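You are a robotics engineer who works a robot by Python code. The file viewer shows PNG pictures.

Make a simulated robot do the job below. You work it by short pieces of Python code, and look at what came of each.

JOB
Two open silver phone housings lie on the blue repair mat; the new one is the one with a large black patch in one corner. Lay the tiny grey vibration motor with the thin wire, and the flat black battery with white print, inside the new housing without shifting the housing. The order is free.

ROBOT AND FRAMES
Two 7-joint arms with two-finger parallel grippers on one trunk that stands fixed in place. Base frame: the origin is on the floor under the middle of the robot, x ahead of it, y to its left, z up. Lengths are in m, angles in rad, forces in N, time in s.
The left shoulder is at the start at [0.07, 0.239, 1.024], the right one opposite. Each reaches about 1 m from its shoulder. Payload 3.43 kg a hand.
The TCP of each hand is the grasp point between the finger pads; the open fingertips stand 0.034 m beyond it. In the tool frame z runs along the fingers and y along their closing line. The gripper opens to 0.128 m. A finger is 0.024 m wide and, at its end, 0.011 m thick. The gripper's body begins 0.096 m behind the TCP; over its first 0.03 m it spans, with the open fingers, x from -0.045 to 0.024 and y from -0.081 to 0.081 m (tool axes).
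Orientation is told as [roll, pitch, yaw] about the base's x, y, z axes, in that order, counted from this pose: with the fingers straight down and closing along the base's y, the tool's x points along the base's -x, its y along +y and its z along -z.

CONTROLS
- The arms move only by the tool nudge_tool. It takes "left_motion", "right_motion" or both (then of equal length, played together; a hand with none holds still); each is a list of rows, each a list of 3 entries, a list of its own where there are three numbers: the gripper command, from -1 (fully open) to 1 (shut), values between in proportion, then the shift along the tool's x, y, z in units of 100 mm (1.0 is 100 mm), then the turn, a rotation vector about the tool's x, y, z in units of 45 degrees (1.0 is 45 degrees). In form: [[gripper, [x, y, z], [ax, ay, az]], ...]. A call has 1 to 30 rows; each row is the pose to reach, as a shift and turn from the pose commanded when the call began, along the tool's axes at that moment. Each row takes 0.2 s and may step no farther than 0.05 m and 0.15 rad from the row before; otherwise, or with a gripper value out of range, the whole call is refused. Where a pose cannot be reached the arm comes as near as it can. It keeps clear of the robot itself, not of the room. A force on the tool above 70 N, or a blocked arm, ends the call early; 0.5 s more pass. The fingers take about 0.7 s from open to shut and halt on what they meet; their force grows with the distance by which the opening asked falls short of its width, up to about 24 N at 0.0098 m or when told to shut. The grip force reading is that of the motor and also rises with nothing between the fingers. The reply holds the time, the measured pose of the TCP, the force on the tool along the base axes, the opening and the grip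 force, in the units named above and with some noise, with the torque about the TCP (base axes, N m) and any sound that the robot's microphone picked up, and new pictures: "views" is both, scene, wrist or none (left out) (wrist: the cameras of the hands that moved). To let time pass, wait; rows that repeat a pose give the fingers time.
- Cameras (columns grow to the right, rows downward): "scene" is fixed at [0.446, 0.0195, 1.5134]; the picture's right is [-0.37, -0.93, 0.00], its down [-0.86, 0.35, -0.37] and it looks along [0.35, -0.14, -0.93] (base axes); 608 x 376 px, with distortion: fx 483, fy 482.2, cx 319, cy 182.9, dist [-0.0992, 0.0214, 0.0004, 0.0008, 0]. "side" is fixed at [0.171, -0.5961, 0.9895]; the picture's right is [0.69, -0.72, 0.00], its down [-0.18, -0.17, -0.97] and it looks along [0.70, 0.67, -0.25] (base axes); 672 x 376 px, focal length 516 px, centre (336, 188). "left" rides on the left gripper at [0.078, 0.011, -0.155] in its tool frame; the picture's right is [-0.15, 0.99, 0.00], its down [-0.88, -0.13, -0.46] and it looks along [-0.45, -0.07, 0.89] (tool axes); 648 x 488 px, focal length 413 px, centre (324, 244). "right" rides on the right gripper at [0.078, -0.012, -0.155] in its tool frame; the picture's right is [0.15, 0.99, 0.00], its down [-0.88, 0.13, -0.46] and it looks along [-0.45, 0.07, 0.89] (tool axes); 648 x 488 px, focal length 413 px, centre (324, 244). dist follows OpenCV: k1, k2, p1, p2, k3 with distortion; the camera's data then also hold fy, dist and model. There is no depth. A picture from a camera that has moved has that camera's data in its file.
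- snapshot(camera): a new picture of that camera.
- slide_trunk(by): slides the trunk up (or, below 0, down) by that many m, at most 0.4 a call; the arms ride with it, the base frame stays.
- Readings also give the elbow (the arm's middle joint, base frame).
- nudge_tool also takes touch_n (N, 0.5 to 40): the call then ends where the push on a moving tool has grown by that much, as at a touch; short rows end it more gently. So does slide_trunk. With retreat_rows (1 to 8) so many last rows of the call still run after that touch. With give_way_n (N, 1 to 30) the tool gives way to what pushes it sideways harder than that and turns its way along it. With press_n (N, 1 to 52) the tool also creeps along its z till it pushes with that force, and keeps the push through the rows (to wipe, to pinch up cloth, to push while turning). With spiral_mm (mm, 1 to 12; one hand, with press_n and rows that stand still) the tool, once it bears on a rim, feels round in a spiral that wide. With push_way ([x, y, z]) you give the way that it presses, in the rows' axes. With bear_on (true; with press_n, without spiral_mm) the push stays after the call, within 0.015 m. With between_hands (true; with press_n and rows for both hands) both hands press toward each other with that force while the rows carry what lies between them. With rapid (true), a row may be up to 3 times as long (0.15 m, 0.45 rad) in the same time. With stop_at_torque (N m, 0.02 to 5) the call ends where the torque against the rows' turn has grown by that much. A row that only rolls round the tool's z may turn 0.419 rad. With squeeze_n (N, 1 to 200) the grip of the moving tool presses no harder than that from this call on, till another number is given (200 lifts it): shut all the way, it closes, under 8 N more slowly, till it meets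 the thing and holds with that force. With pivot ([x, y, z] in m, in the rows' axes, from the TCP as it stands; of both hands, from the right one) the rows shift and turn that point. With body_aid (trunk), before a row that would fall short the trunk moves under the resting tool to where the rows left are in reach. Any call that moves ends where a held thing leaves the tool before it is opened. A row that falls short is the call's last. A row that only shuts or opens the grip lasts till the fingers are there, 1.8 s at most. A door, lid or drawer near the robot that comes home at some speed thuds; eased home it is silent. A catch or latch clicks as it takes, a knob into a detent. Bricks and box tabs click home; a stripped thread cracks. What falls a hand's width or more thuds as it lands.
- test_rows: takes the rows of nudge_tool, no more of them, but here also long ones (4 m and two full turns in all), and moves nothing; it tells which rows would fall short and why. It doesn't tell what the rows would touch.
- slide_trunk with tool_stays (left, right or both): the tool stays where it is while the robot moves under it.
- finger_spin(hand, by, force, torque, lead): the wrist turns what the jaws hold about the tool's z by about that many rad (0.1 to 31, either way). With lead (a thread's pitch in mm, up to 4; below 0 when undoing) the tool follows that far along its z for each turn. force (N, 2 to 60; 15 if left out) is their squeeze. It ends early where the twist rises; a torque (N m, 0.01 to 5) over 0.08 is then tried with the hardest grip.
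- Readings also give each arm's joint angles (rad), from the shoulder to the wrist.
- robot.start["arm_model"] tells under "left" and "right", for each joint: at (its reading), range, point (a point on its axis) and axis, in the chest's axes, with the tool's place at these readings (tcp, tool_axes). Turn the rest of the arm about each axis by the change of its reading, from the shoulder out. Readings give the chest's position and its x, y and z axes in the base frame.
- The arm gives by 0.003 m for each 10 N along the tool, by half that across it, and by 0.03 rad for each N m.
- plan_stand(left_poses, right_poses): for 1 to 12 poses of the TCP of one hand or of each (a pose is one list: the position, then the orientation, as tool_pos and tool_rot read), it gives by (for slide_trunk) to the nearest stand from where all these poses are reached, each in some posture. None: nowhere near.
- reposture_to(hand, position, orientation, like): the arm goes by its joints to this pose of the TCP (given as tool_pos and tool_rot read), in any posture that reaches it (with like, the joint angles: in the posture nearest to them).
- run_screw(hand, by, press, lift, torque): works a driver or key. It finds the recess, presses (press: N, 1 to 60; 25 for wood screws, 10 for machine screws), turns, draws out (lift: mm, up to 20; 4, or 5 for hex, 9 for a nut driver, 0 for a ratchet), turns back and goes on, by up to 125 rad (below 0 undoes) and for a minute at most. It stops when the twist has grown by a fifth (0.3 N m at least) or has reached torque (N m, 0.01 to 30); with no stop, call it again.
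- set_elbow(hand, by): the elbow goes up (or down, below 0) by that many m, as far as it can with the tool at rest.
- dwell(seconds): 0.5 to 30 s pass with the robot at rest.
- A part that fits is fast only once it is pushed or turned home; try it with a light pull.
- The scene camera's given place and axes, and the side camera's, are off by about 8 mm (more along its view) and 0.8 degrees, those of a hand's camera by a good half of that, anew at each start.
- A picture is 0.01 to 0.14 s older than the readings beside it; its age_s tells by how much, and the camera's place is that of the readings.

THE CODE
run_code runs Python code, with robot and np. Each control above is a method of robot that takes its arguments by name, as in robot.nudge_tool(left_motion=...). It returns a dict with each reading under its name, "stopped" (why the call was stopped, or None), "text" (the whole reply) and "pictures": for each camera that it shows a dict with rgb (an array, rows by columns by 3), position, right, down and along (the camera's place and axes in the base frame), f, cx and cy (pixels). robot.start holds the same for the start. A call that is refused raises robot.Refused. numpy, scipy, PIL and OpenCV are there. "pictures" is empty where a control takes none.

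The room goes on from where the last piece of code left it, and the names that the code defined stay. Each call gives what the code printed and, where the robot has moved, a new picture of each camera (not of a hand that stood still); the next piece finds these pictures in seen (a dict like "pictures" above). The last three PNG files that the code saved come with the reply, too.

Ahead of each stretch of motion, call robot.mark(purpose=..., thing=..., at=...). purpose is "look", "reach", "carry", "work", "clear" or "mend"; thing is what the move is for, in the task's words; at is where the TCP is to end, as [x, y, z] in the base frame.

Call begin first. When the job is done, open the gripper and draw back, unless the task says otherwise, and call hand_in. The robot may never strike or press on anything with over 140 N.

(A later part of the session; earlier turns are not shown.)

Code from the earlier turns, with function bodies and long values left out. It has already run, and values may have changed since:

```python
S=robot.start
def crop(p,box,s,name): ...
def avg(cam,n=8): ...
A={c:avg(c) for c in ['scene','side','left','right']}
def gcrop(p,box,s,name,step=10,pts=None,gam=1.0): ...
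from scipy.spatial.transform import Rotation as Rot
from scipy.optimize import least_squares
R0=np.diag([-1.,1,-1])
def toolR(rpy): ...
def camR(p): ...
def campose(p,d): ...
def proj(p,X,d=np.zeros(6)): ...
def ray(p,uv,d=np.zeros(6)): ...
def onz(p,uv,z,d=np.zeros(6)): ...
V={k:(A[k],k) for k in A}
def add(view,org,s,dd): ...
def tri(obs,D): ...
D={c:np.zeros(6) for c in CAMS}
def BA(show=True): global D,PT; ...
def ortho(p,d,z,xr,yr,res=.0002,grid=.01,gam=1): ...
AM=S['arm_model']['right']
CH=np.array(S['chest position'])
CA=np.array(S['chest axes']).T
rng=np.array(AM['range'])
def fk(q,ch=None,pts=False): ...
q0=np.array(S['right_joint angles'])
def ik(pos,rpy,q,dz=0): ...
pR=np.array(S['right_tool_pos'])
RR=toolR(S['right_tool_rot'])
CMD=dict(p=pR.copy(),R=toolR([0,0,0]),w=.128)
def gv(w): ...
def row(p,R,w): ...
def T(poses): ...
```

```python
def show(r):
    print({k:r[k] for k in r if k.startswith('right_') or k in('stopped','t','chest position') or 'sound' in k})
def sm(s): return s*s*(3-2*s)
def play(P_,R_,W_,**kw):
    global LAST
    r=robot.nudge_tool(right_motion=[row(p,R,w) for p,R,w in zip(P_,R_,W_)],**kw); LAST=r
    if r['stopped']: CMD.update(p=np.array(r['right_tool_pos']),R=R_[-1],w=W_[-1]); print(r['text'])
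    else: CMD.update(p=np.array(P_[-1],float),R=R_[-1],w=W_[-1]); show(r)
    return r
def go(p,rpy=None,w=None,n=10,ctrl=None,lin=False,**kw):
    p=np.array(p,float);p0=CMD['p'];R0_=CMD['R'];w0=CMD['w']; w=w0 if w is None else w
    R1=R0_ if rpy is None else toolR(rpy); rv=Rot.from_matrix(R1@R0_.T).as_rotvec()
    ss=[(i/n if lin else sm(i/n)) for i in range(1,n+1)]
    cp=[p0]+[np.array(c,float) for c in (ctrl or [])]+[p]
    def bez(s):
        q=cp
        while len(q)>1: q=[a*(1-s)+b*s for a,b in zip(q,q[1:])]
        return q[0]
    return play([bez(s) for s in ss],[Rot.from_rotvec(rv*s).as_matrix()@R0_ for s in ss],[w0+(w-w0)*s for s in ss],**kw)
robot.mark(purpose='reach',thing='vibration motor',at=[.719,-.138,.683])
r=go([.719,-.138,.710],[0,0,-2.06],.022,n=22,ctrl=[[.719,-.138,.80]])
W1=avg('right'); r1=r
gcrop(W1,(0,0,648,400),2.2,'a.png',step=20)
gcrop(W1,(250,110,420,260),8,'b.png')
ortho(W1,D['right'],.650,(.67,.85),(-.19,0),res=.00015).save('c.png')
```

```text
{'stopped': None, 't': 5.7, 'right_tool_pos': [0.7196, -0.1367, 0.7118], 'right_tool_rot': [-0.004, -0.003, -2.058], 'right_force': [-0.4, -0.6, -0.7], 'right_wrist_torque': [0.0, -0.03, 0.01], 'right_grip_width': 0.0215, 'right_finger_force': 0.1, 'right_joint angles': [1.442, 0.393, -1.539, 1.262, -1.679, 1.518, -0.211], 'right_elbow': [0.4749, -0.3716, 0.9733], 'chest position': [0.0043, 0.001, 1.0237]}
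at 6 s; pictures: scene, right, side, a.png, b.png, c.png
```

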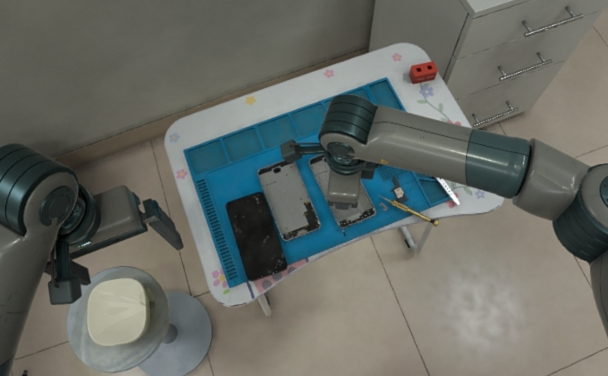

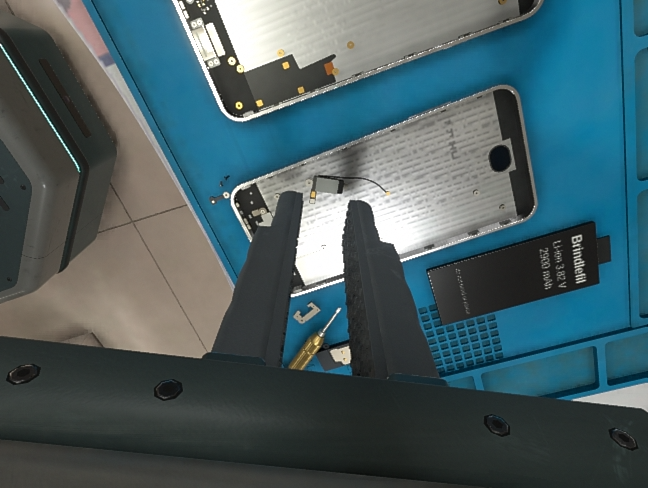

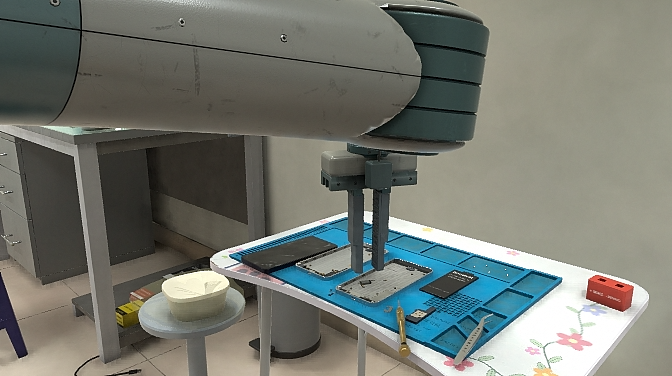

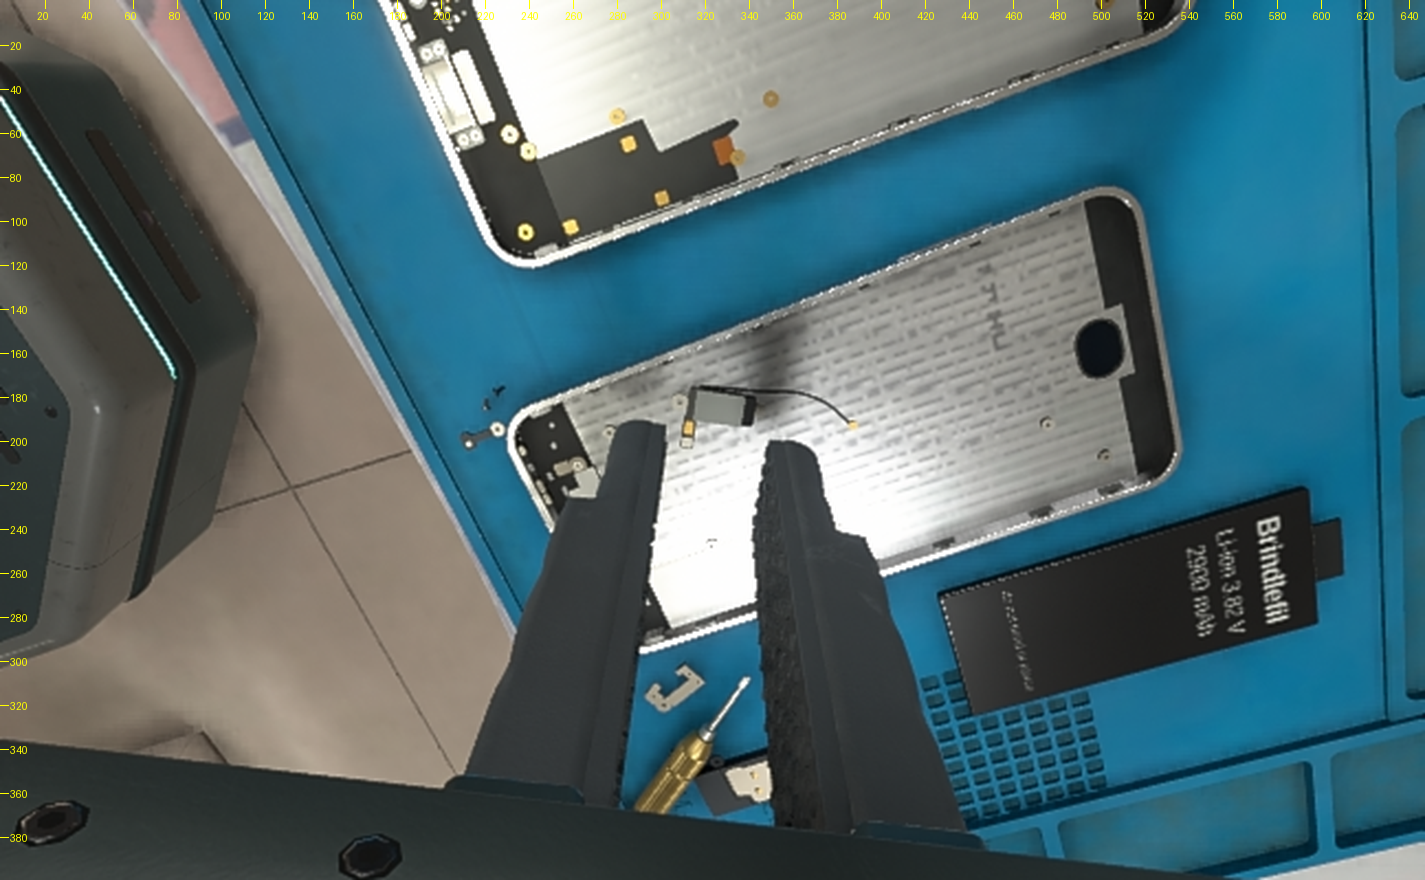

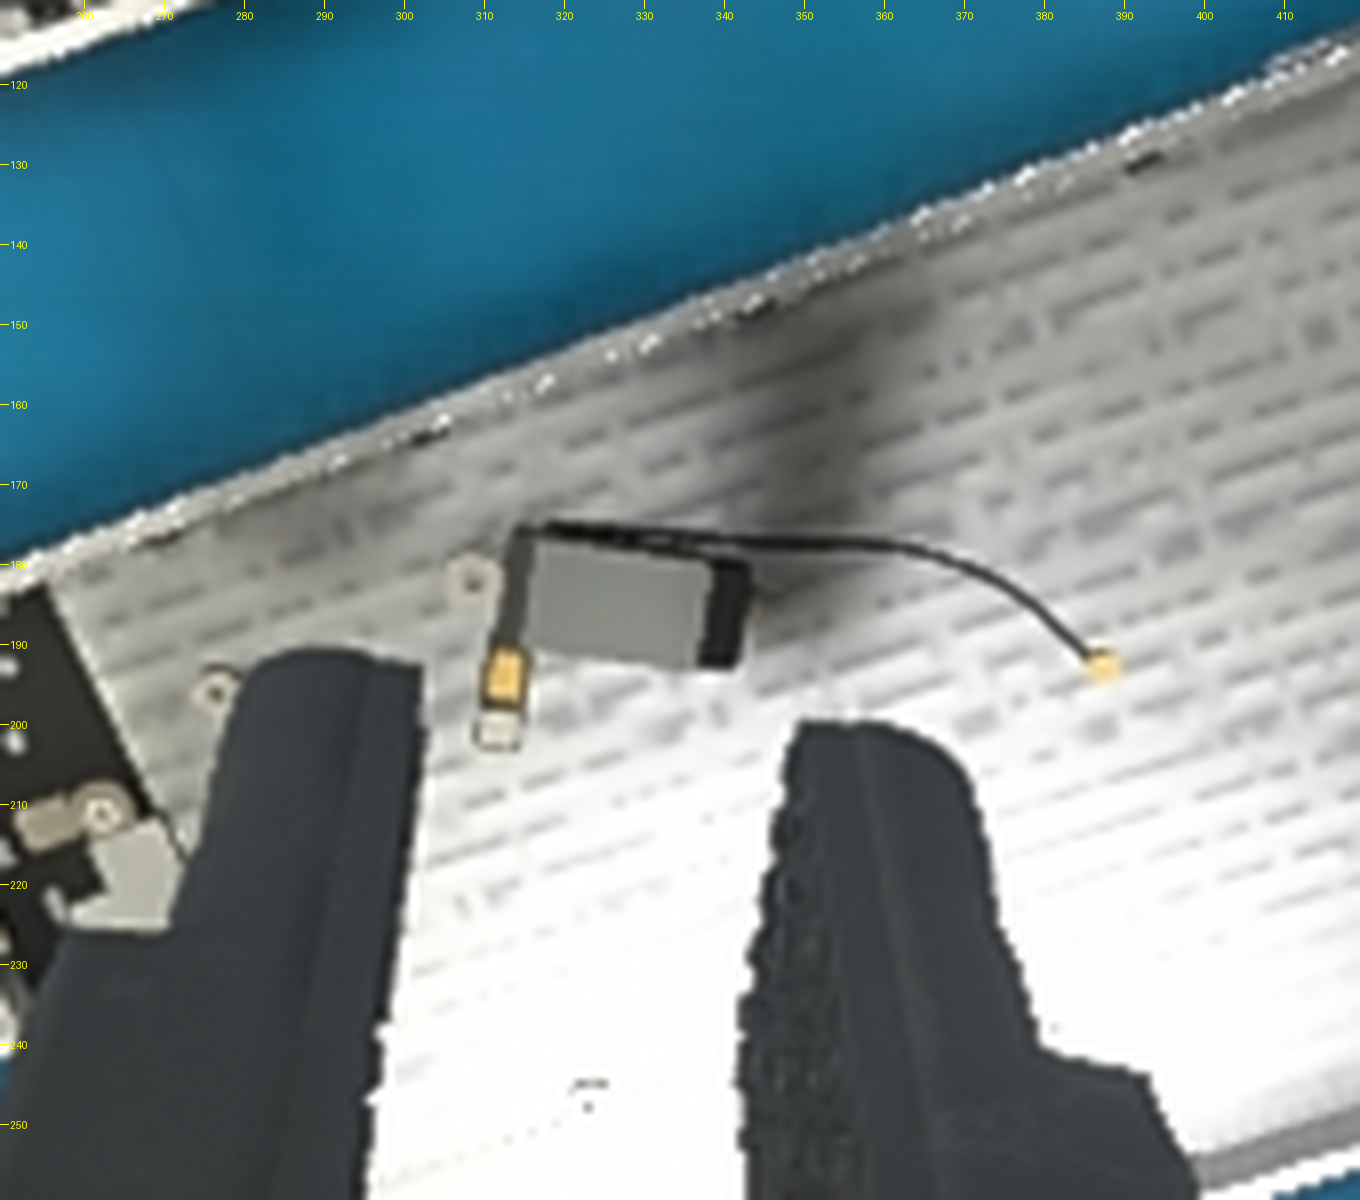

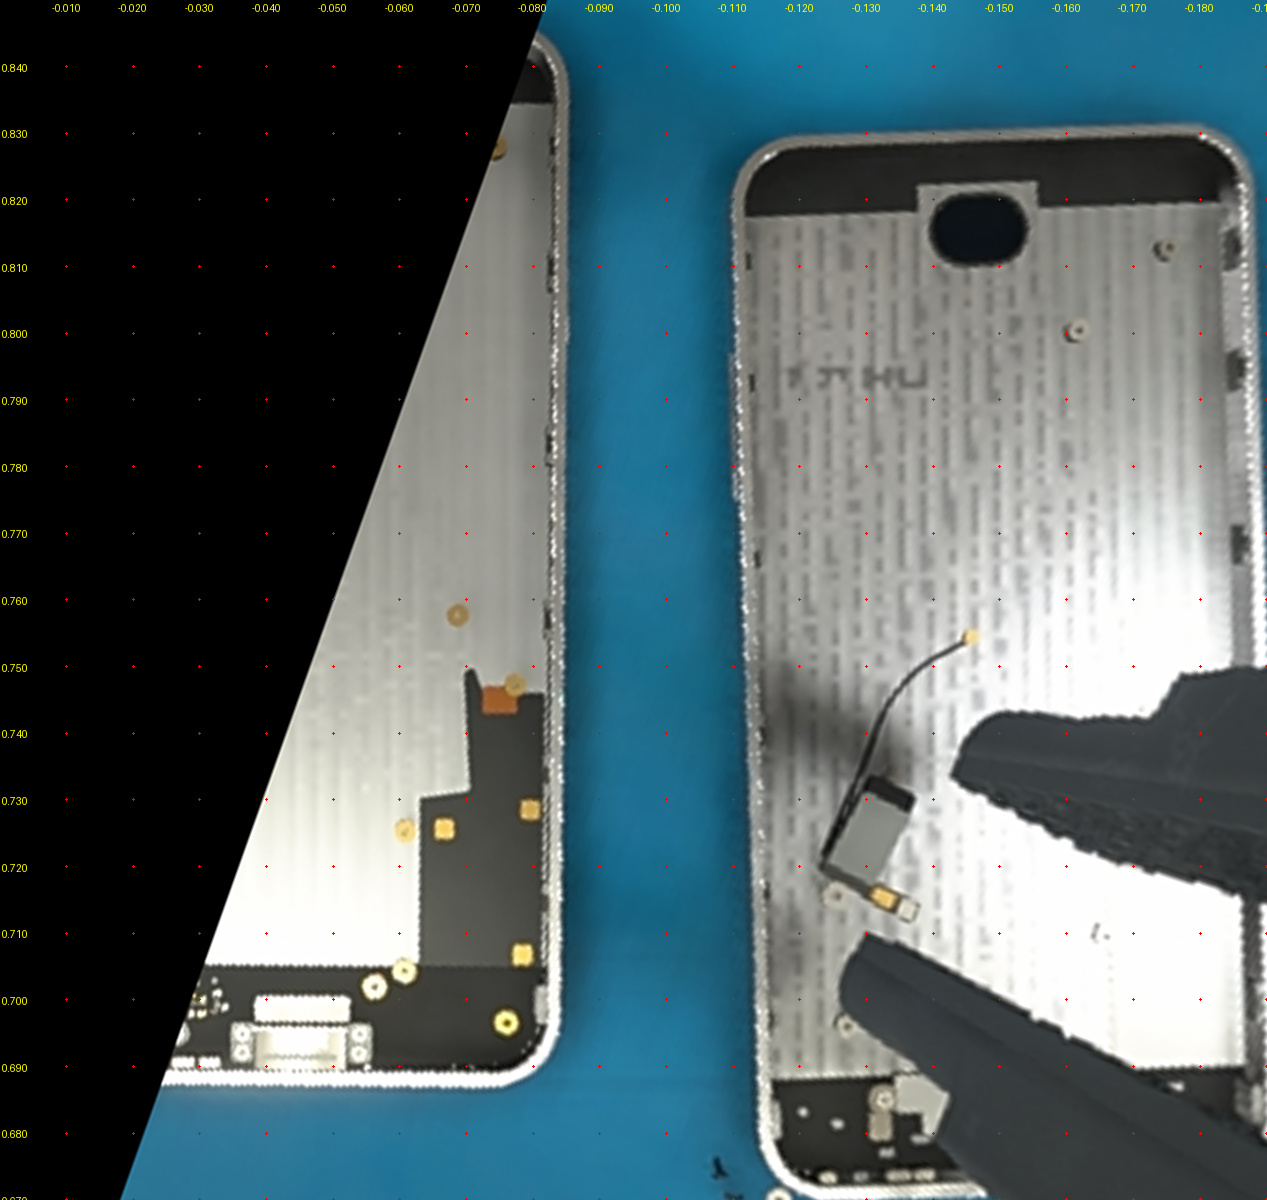

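```python
for i in range(4):
    p=robot.snapshot(camera='right')['pictures']['right']; print(p['position'],p['right'],p['along'])
def avg(cam,n=10):
    ps=[robot.snapshot(camera=cam)['pictures'][cam] for i in range(n)]
    p=dict(ps[-1]); p['rgb']=np.clip(np.mean([q['rgb'].astype(float) for q in ps],0),0,255).astype(np.uint8)
    for k in('position','right','down','along'): p[k]=np.mean([q[k] for q in ps],0)
    return p
W1=avg('right',16); S1=avg('side')
gcrop(W1,(410,200,630,340),6,'a.png')
gcrop(S1,(320,240,440,315),11,'b.png')
gcrop(W1,(170,0,390,130),6,'c.png')
p=np.array(r1['right_tool_pos']);R=toolR(r1['right_tool_rot']);print(R.T@(W1['position']-p),R.T@camR(W1))
```

```text
[ 0.7464 -0.0634  0.8653] [ 0.9424 -0.3345 -0.0026] [-0.1552 -0.4302 -0.8893]
[ 0.7464 -0.0634  0.8653] [ 0.9424 -0.3345 -0.0026] [-0.1552 -0.4302 -0.8893]
[ 0.7464 -0.0634  0.8653] [ 0.9424 -0.3345 -0.0026] [-0.1552 -0.4302 -0.8893]
[ 0.7464 -0.0634  0.8653] [ 0.9424 -0.3345 -0.0026] [-0.1552 -0.4302 -0.8893]
[ 0.07685696 -0.01124903 -0.1536875 ] [[ 0.14563178 -0.88099681 -0.45015109]
 [ 0.9893373   0.12887368  0.06784755]
 [-0.00176085 -0.45523202  0.8903711 ]]
at 6 s; pictures: a.png, b.png, c.png
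```

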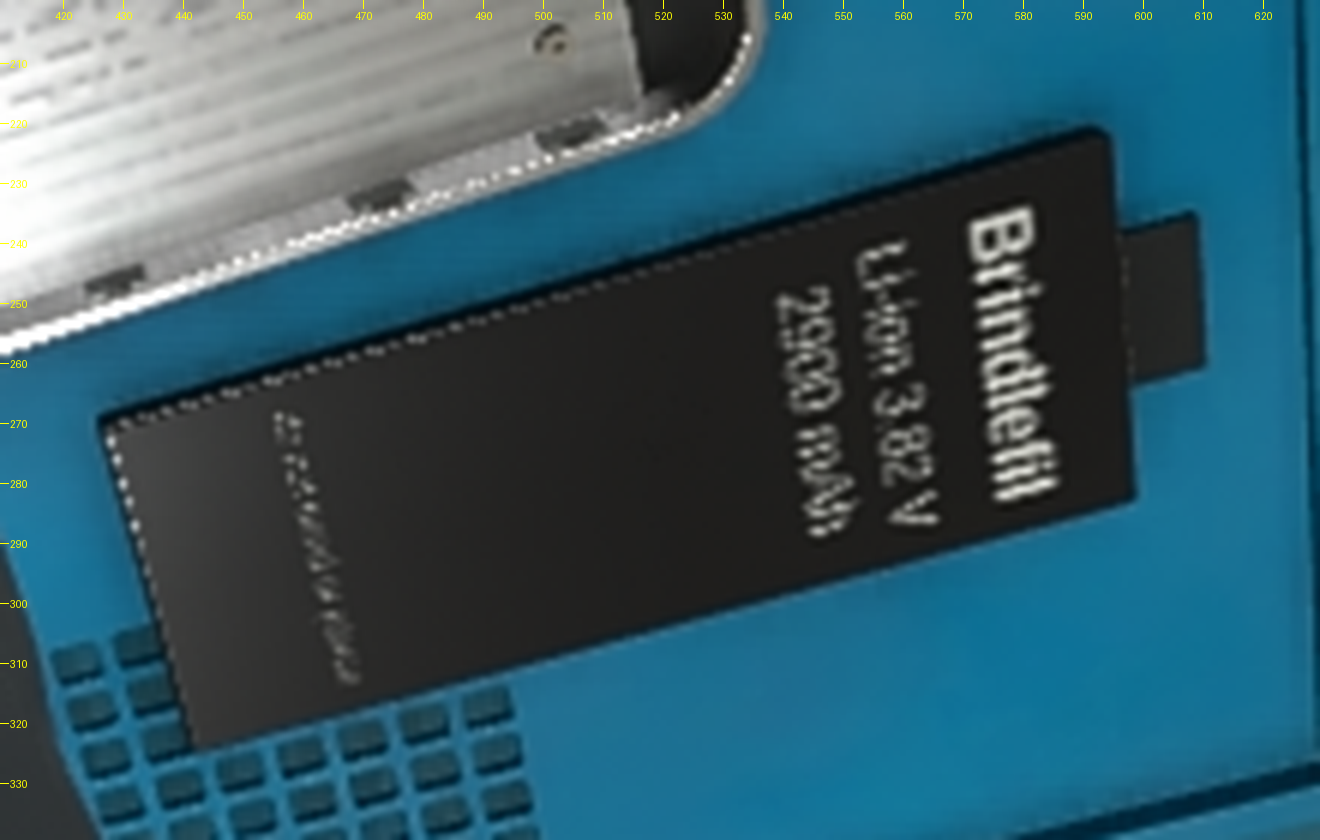

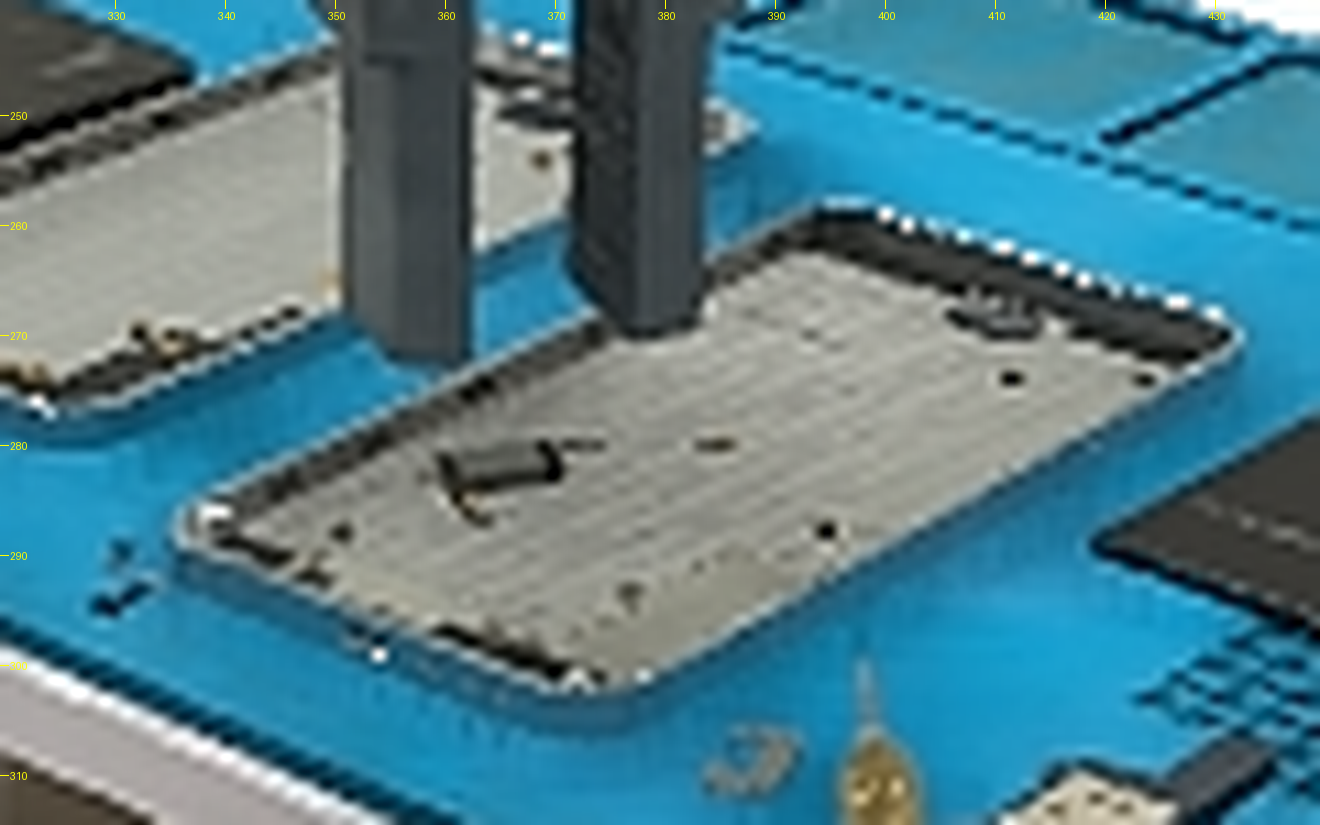

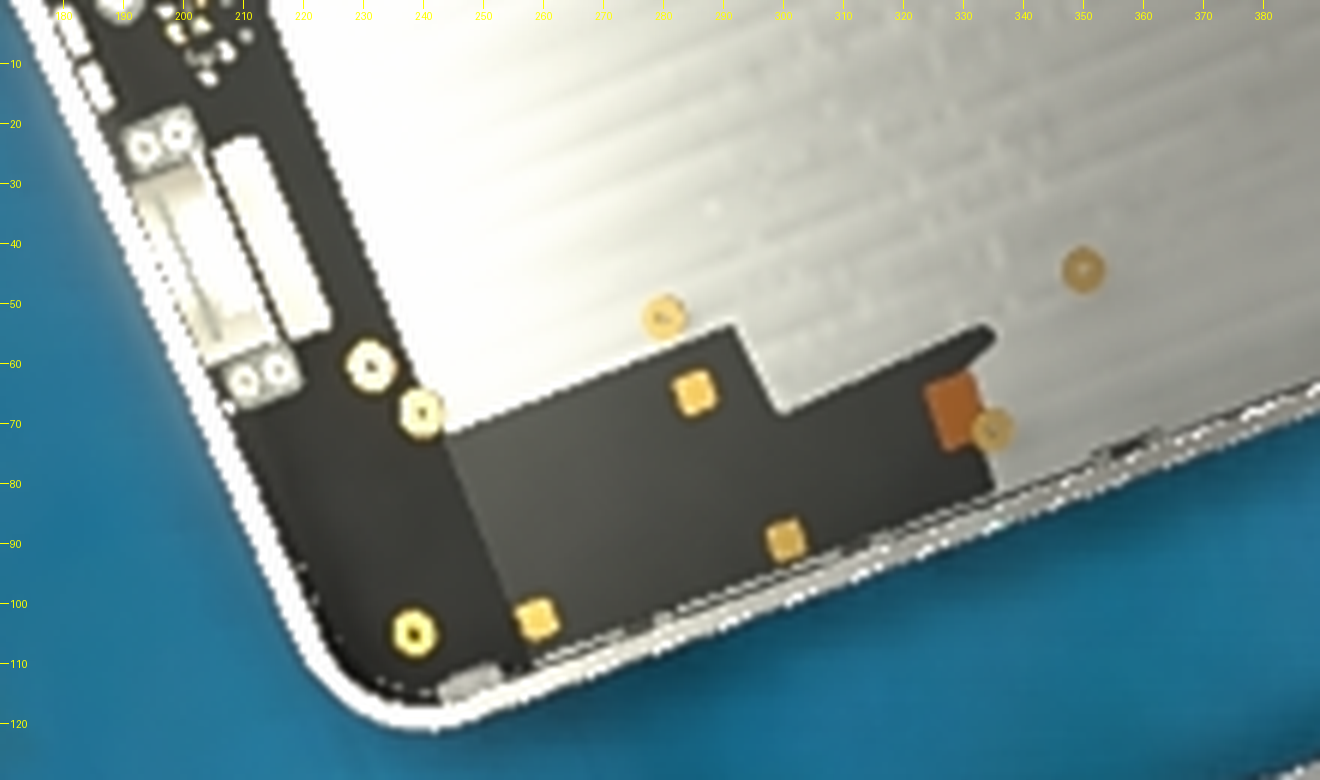

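```python
V['W1']=(W1,'right'); V['S1']=(S1,'side')
add('W1',(410,200),6,dict(bNL=(106,430),bFL=(1110,137),bFR=(1137,498),bNR=(192,751)))
add('W1',(170,0),6,dict(boss1=(1083,270),pad=(695,392),boss4=(664,317)))
add('W1',(0,0),2.2,dict(ocam=(1100,348),sd=(749,679),ob3=(1048,423),ob5=(1105,455),ob2=(609,431)))
add('side',(320,240),11,dict(ob3=(1011,374),ob5=(1145,376),ob2=(342,529),wend=(728,442),mc=(500,459)))
add('W1',(250,110),8,dict(wend=(1103,664),mc=(620,604),mgold=(506,674)))
add('right',(420,195),8,dict(mc=(603,264),mgold=(598,198),pad=(1003,319),boss4=(1045,323),ob3=(244,660),ob5=(139,716),ob2=(678,76)))
add('left',(0,60),4,dict(pad=(233,559),boss4=(252,556)))
# fingertip corners
add('right',(0,0),1,dict(f1=(192.75,178.4),f3=(455.4,214.6),f4=(443,255)))
add('side',(390,20),7,dict(f3=(182,783),f4=(266,768),f1=(1022,888)))
BA()
for n in('f1','f3','f4'): print(n,RR.T@(PT[n]-pR))
Rtc=toolR([0,0,0]).T@camR(A['right'])
for X,Y in[(423,666),(797,721)]:
    c,v=ray(W1,(250+X/8,110+Y/8),D['right']); print('finger',onz(W1,(250+X/8,110+Y/8),.7110-.034,D['right']))
for nm,X,Y,z in [('NL',516,526,.651),('FL',751,564,.652),('FR',737,671,.652),('NR',495,640,.651),('ear',473,583,.65),('eartip',445,580,.65),('tabend',496,750,.65),('tabN',474,740,.65),('w1',760,542,.65),('w2',900,548,.65),('w3',980,575,.65),('w4',1040,612,.65),('wall',420,437,.654),('wall2',155,541,.654)]:
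    X=onz(W1,(250+X/8,110+Y/8),z,D['right']); print(nm,X.round(4),(toolR([0,0,-2.06]).T@(X-p)*1000).round(1))
```

```text
scene [ 0.0011 -0.0011 -0.0012  0.0058 -0.0014  0.0071]
side [ 0.0022  0.0023  0.0045 -0.0042 -0.0017 -0.0021]
left [ 0.0001  0.0021  0.0002 -0.0036  0.0013 -0.0057]
right [ 0.0014 -0.0018 -0.0017  0.0069 -0.0035 -0.0007]
Tblue [ 0.8851 -0.4048  0.6451] [('scene', [0.0, 0.1]), ('right', [0.1, 0.0]), ('side', [0.1, -0.0])]
Tleaf [0.6446 0.1204 0.6451] [('scene', [0.1, 0.2]), ('side', [-0.1, -0.5]), ('left', [-0.0, 0.1])]
Tpinkb [ 1.0066 -0.2304  0.6451] [('scene', [0.1, -0.1]), ('side', [-0.1, -0.1])]
Tpinkl [0.8986 0.1316 0.6453] [('scene', [-0.0, 0.0]), ('right', [-0.1, -0.2]), ('side', [0.6, 0.1]), ('left', [0.3, -0.2])]
Tpinks [ 0.7286 -0.388   0.6452] [('scene', [-0.2, 0.2]), ('right', [-0.1, 0.0]), ('side', [0.0, 0.0])]
Tred [ 0.7843 -0.4141  0.6451] [('scene', [-0.0, 0.3]), ('right', [-0.1, 0.1]), ('side', [-0.0, -0.0])]
Tyel [ 1.0062 -0.0511  0.6451] [('scene', [0.1, -0.0]), ('side', [-0.1, -0.2])]
bFL [ 0.8599 -0.2018  0.651 ] [('scene', [0.1, -0.1]), ('right', [-0.4, -0.2]), ('side', [-0.0, -0.7]), ('W1', [-0.1, -0.2])]
bFR [ 0.8603 -0.2447  0.6507] [('scene', [0.0, -0.5]), ('right', [-0.1, -0.0]), ('side', [-0.1, -0.1]), ('W1', [-0.1, -0.0])]
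bNL [ 0.7634 -0.2021  0.6506] [('scene', [-0.4, 0.1]), ('right', [-0.2, 0.2]), ('side', [0.4, -0.2]), ('W1', [-0.3, -0.0])]
bNR [ 0.7631 -0.2443  0.6511] [('scene', [0.5, -0.1]), ('right', [0.7, 0.1]), ('side', [-0.1, 0.7]), ('W1', [0.2, 0.1])]
boss1 [ 0.7577 -0.0693  0.6501] [('scene', [0.3, 0.1]), ('right', [0.1, -0.2]), ('side', [0.2, -0.1]), ('left', [-0.1, -0.1]), ('W1', [0.1, -0.2])]
boss2 [ 0.7135 -0.022   0.6499] [('scene', [0.2, -0.1]), ('right', [0.1, -0.1]), ('side', [0.3, -0.2]), ('left', [0.1, -0.1])]
boss3 [ 0.8159 -0.0606  0.6498] [('scene', [0.0, -0.1]), ('side', [-0.1, 0.0])]
boss4 [ 0.7254 -0.0614  0.6504] [('W1', [-0.1, 0.0]), ('right', [-0.1, 0.1]), ('left', [0.1, 0.1])]
f1 [ 0.6232 -0.4108  0.906 ] [('right', [0.1, -0.0]), ('side', [0.2, -0.1])]
f3 [ 0.6232 -0.2819  0.9059] [('right', [-0.1, 0.0]), ('side', [-0.2, -0.0])]
f4 [ 0.6462 -0.2817  0.9058] [('right', [0.0, -0.0]), ('side', [0.0, 0.0])]
hole [0.6545 0.1002 0.6525] [('scene', [-0.0, -0.1]), ('left', [0.0, -0.0])]
mFL [0.9468 0.1129 0.648 ] [('scene', [-0.1, -0.0]), ('side', [-0.2, 0.2]), ('left', [-0.1, 0.1])]
mFR [ 0.9468 -0.3389  0.6511] [('scene', [-0.2, -0.1]), ('right', [-0.3, -0.2]), ('side', [-0.1, -0.1])]
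mNL [0.6484 0.1135 0.6489] [('scene', [-0.3, -0.0]), ('side', [-0.1, 0.1]), ('left', [-0.1, 0.0])]
mc [ 0.7248 -0.1303  0.6521] [('side', [-0.0, -0.1]), ('W1', [0.1, 0.0]), ('right', [0.0, -0.1])]
mgold [ 0.7154 -0.1332  0.6498] [('W1', [0.1, 0.0]), ('right', [0.2, -0.2])]
ob2 [ 0.696  -0.1275  0.6496] [('W1', [0.0, 0.1]), ('side', [0.1, 0.5]), ('right', [0.5, 0.2])]
ob3 [ 0.8003 -0.1621  0.6497] [('W1', [-0.1, 0.0]), ('side', [0.2, 0.2]), ('right', [0.2, 0.4])]
ob5 [ 0.8126 -0.1756  0.6495] [('W1', [0.1, 0.1]), ('side', [-0.3, 0.4]), ('right', [0.1, 0.1])]
ocam [ 0.8155 -0.1472  0.6499] [('scene', [0.1, 0.3]), ('left', [0.0, 0.1]), ('W1', [0.0, 0.0])]
pad [ 0.7256 -0.0673  0.6496] [('W1', [0.1, -0.1]), ('right', [0.0, -0.2]), ('left', [-0.1, 0.1])]
rh1 [ 0.9249 -0.4     0.6749] [('scene', [0.1, -0.1]), ('right', [-0.1, 0.1]), ('side', [-0.1, 0.1])]
rh2 [ 0.9214 -0.4237  0.6751] [('scene', [-0.2, -0.0]), ('right', [-0.2, -0.1]), ('side', [-0.1, -0.0])]
s1 [ 0.9053 -0.27    0.6486] [('right', [0.1, -0.0]), ('side', [0.1, -0.0])]
s2 [ 0.9252 -0.2567  0.6476] [('right', [-0.0, 0.0]), ('side', [-0.0, 0.0])]
s3 [ 0.8976 -0.2424  0.6477] [('right', [0.1, -0.0]), ('side', [0.1, -0.0])]
s4 [ 0.9176 -0.2273  0.6478] [('right', [0.0, -0.0]), ('side', [0.0, -0.0])]
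s5 [ 0.9002 -0.2148  0.6476] [('right', [-0.1, 0.1]), ('side', [-0.2, 0.0])]
sd [ 0.7062 -0.2067  0.656 ] [('scene', [-0.2, 0.0]), ('right', [-0.3, 0.1]), ('side', [-0.0, -0.1]), ('W1', [-0.2, -0.0])]
wend [ 0.7544 -0.1463  0.6497] [('side', [-0.2, 0.1]), ('W1', [0.1, 0.0])]
f1 [ 0.00996946 -0.06434295  0.03422637]
f3 [0.01029438 0.06454237 0.03445302]
f4 [-0.01270329  0.06480308  0.03458326]
finger [ 0.71500302 -0.12203702  0.677     ]
finger [ 0.73517942 -0.13291025  0.677     ]
NL [ 0.7198 -0.1231  0.651 ] [12.1 -6.2 60.8]
FL [ 0.734  -0.1306  0.652 ] [12.1  9.8 59.8]
FR [ 0.7307 -0.1375  0.652 ] [ 4.5 10.2 59.8]
NR [ 0.7157 -0.1302  0.651 ] [ 3.9 -6.5 60.8]
ear [ 0.7156 -0.1262  0.65  ] [ 7.3 -8.5 61.8]
eartip [ 0.7138 -0.1254  0.65  ] [  7.3 -10.4  61.8]
tabend [ 0.7128 -0.1381  0.65  ] [-4.5 -5.3 61.8]
tabN [ 0.7116 -0.1369  0.65  ] [-4.  -6.9 61.8]
w1 [ 0.7349 -0.13    0.65  ] [13.1 10.3 61.8]
w2 [ 0.7437 -0.1336  0.65  ] [14.1 19.8 61.8]
w3 [ 0.7483 -0.1372  0.65  ] [13.  25.5 61.8]
w4 [ 0.7514 -0.1411  0.65  ] [11.1 30.1 61.8]
wall [ 0.7164 -0.1145  0.654 ] [ 18.1 -13.3  57.8]
wall2 [ 0.6972 -0.1152  0.654 ] [  8.4 -29.8  57.8]
at 6 s; pictures: none, as the robot has not moved
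```

```python
Rm=toolR([0,0,-2.06])
tgt=CMD['p']+Rm@[0,.0005,0]; tgt[2]=.6905
r=go(tgt,w=.0252,n=5)
W2=avg('right'); r2=r
FC=[(.012,.0125),(-.012,.0125),(-.012,.0235),(.012,.0235)]
def toolfromcam(W):
    # tool pose from the reported camera pose
    R=camR(W)@Rtc.T; return np.array(W['position'])-R@np.array([.0769,-.0113,-.1545]),R
pp,Rr=toolfromcam(W2); print(pp,Rot.from_matrix(Rr@R0.T).as_euler('xyz'),toolfromcam(W1)[0],Rot.from_matrix(toolfromcam(W1)[1]@R0.T).as_euler('xyz'))
pts=[pp+Rr@[x-.0008,s*y+.0005,pp[2]-.650] for s in(1,-1) for x,y in FC]
gcrop(W2,(250,140,420,290),8,'b.png',pts=proj(W2,np.array(pts),D['right'])-.5)
gcrop(avg('side'),(320,240,440,315),10,'c.png')
```

```text
{'stopped': None, 't': 6.9, 'right_tool_pos': [0.7212, -0.1382, 0.6917], 'right_tool_rot': [-0.005, -0.003, -2.058], 'right_force': [0.3, -0.1, -0.7], 'right_wrist_torque': [0.01, 0.0, 0.02], 'right_grip_width': 0.0244, 'right_finger_force': 0.2, 'right_joint angles': [1.419, 0.387, -1.548, 1.248, -1.693, 1.496, -0.22], 'right_elbow': [0.4729, -0.3711, 0.9626], 'chest position': [0.0043, 0.001, 1.0237]}
[ 0.7205496  -0.13711525  0.69379849] [-0.00402942 -0.00572482 -2.05488977] [ 0.72008773 -0.13690572  0.71097527] [-1.30015986e-03 -2.46239907e-03 -2.05719292e+00]
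at 7 s; pictures: scene, right, side, b.png, c.png
```

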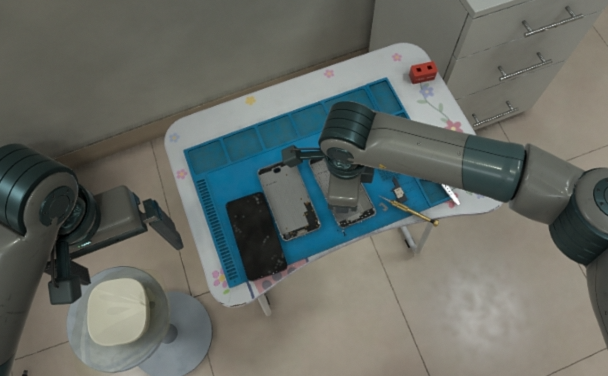

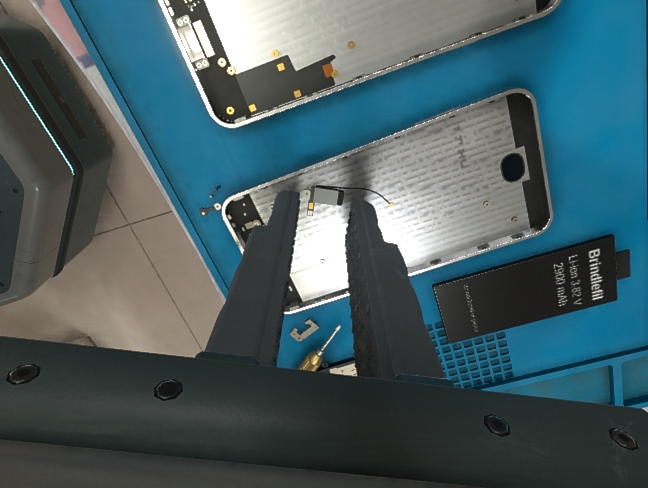

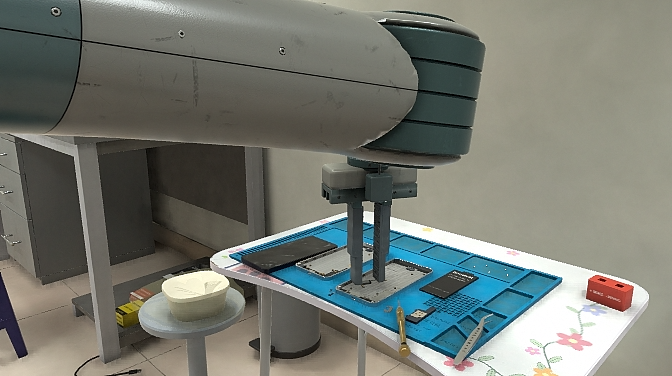

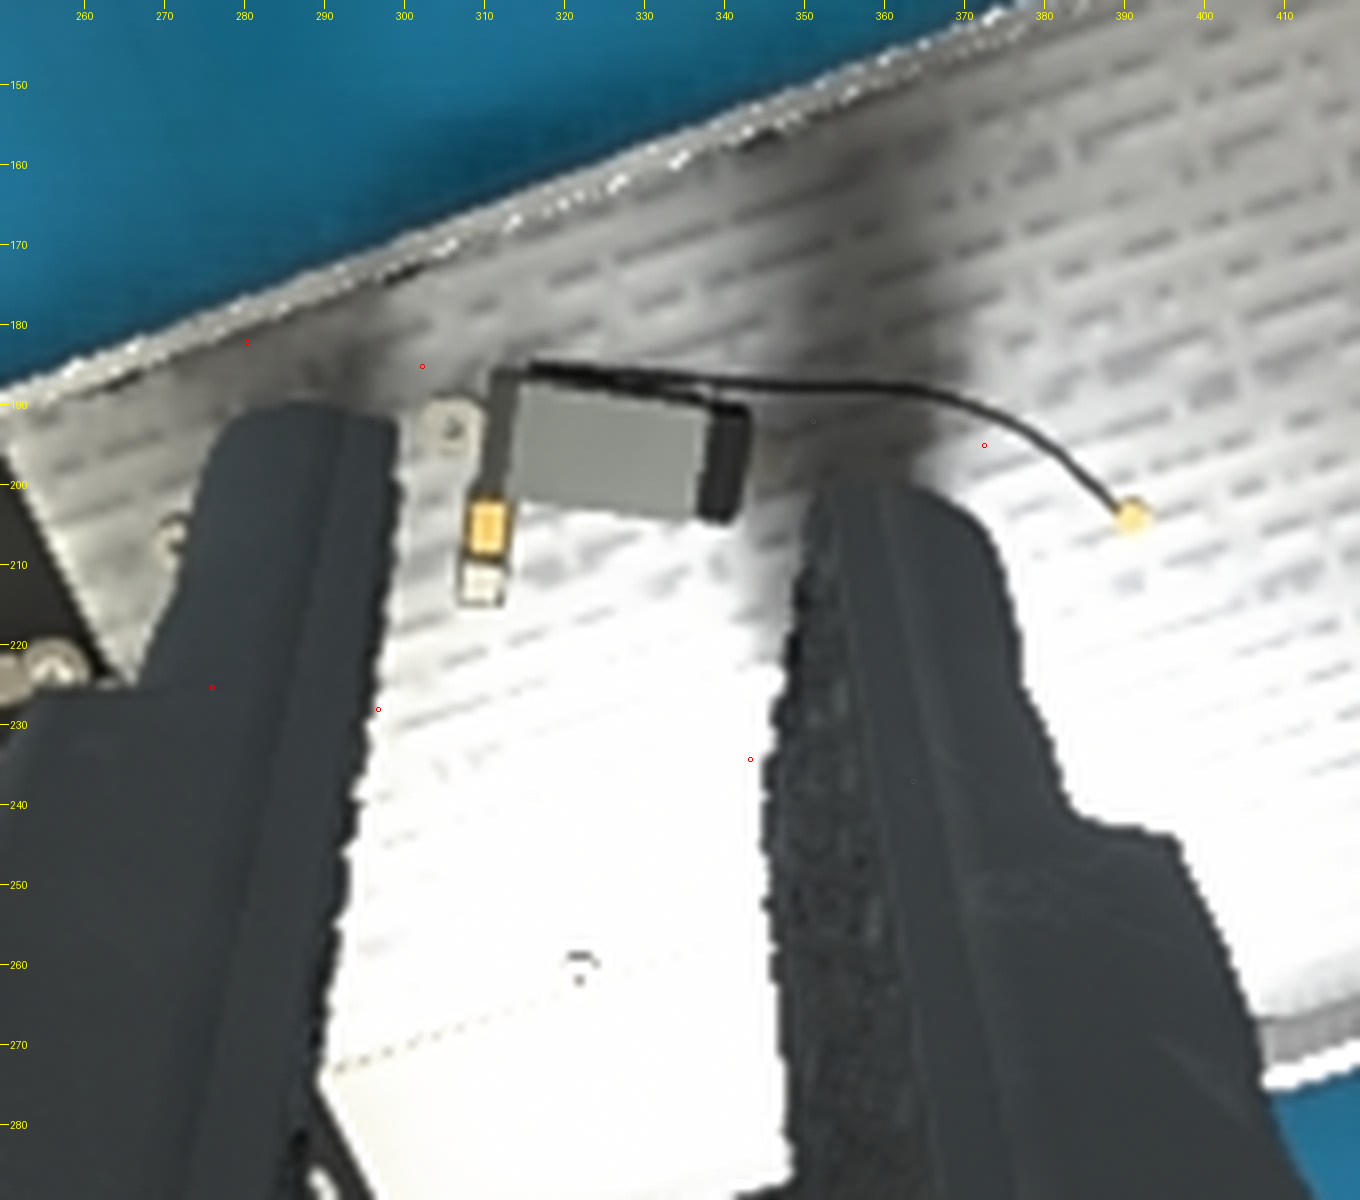

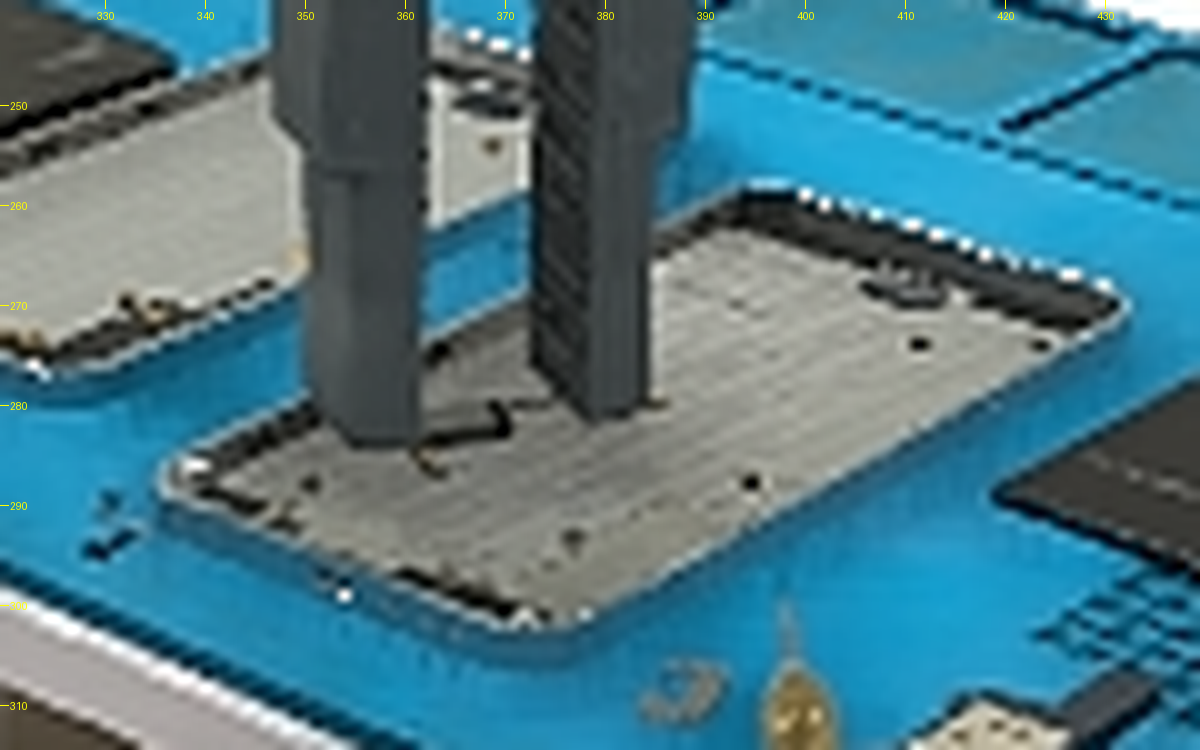

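```python
tgt=CMD['p'].copy(); xy=tgt[:2].copy()
zs=[.6885,.6865,.685,.684,.6833,.6827,.6821,.6815,.6809,.6803,.6797,.6791]
r=play([np.r_[xy,z] for z in zs],[CMD['R']]*len(zs),[CMD['w']]*len(zs),touch_n=2.5)
W3=avg('right'); r3=r; print(toolfromcam(W3)[0])
gcrop(W3,(250,140,420,290),8,'b.png')
gcrop(avg('side'),(320,240,440,315),10,'c.png')
```

```text
t: 8.9
left_tool_pos: [0.6918, 0.2108, 0.882]
left_tool_rot: [-0.001, 0.002, -0.001]
left_force: [-1.0, 0.6, -0.2]
left_wrist_torque: [0.01, -0.01, 0.01]
left_grip_width: 0.1281
left_finger_force: 0.0
left_joint angles: [1.424, 0.492, -1.025, 1.422, 1.351, -2.016, 0.843]
left_elbow: [0.4572, 0.4187, 0.9867]
right_tool_pos: [0.7199, -0.1377, 0.6863]
right_tool_rot: [-0.005, -0.003, -2.058]
right_force: [0.0, -0.7, -0.6]
right_wrist_torque: [-0.01, 0.01, 0.02]
right_grip_width: 0.0244
right_finger_force: 0.1
right_joint angles: [1.41, 0.387, -1.55, 1.246, -1.7, 1.485, -0.22]
right_elbow: [0.4737, -0.3708, 0.9582]
right joints allow a turn about the tool's z of: [3.316, -2.793]
trunk travel left (down, up): [-0.504, 0.436]
chest position: [0.0042, 0.001, 1.0237]
chest axes: [[1.0, 0.0, -0.0051], [0.0, 1.0, -0.0002], [0.0051, 0.0002, 1.0]]
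stopped in row 7 (right hand): the force on the tool changed by as much as was asked; the commanded pose now lies on the row's line, as far along as the tool got
[ 0.72018353 -0.13717829  0.6857749 ]
at 9 s; pictures: scene, right, side, b.png, c.png
```

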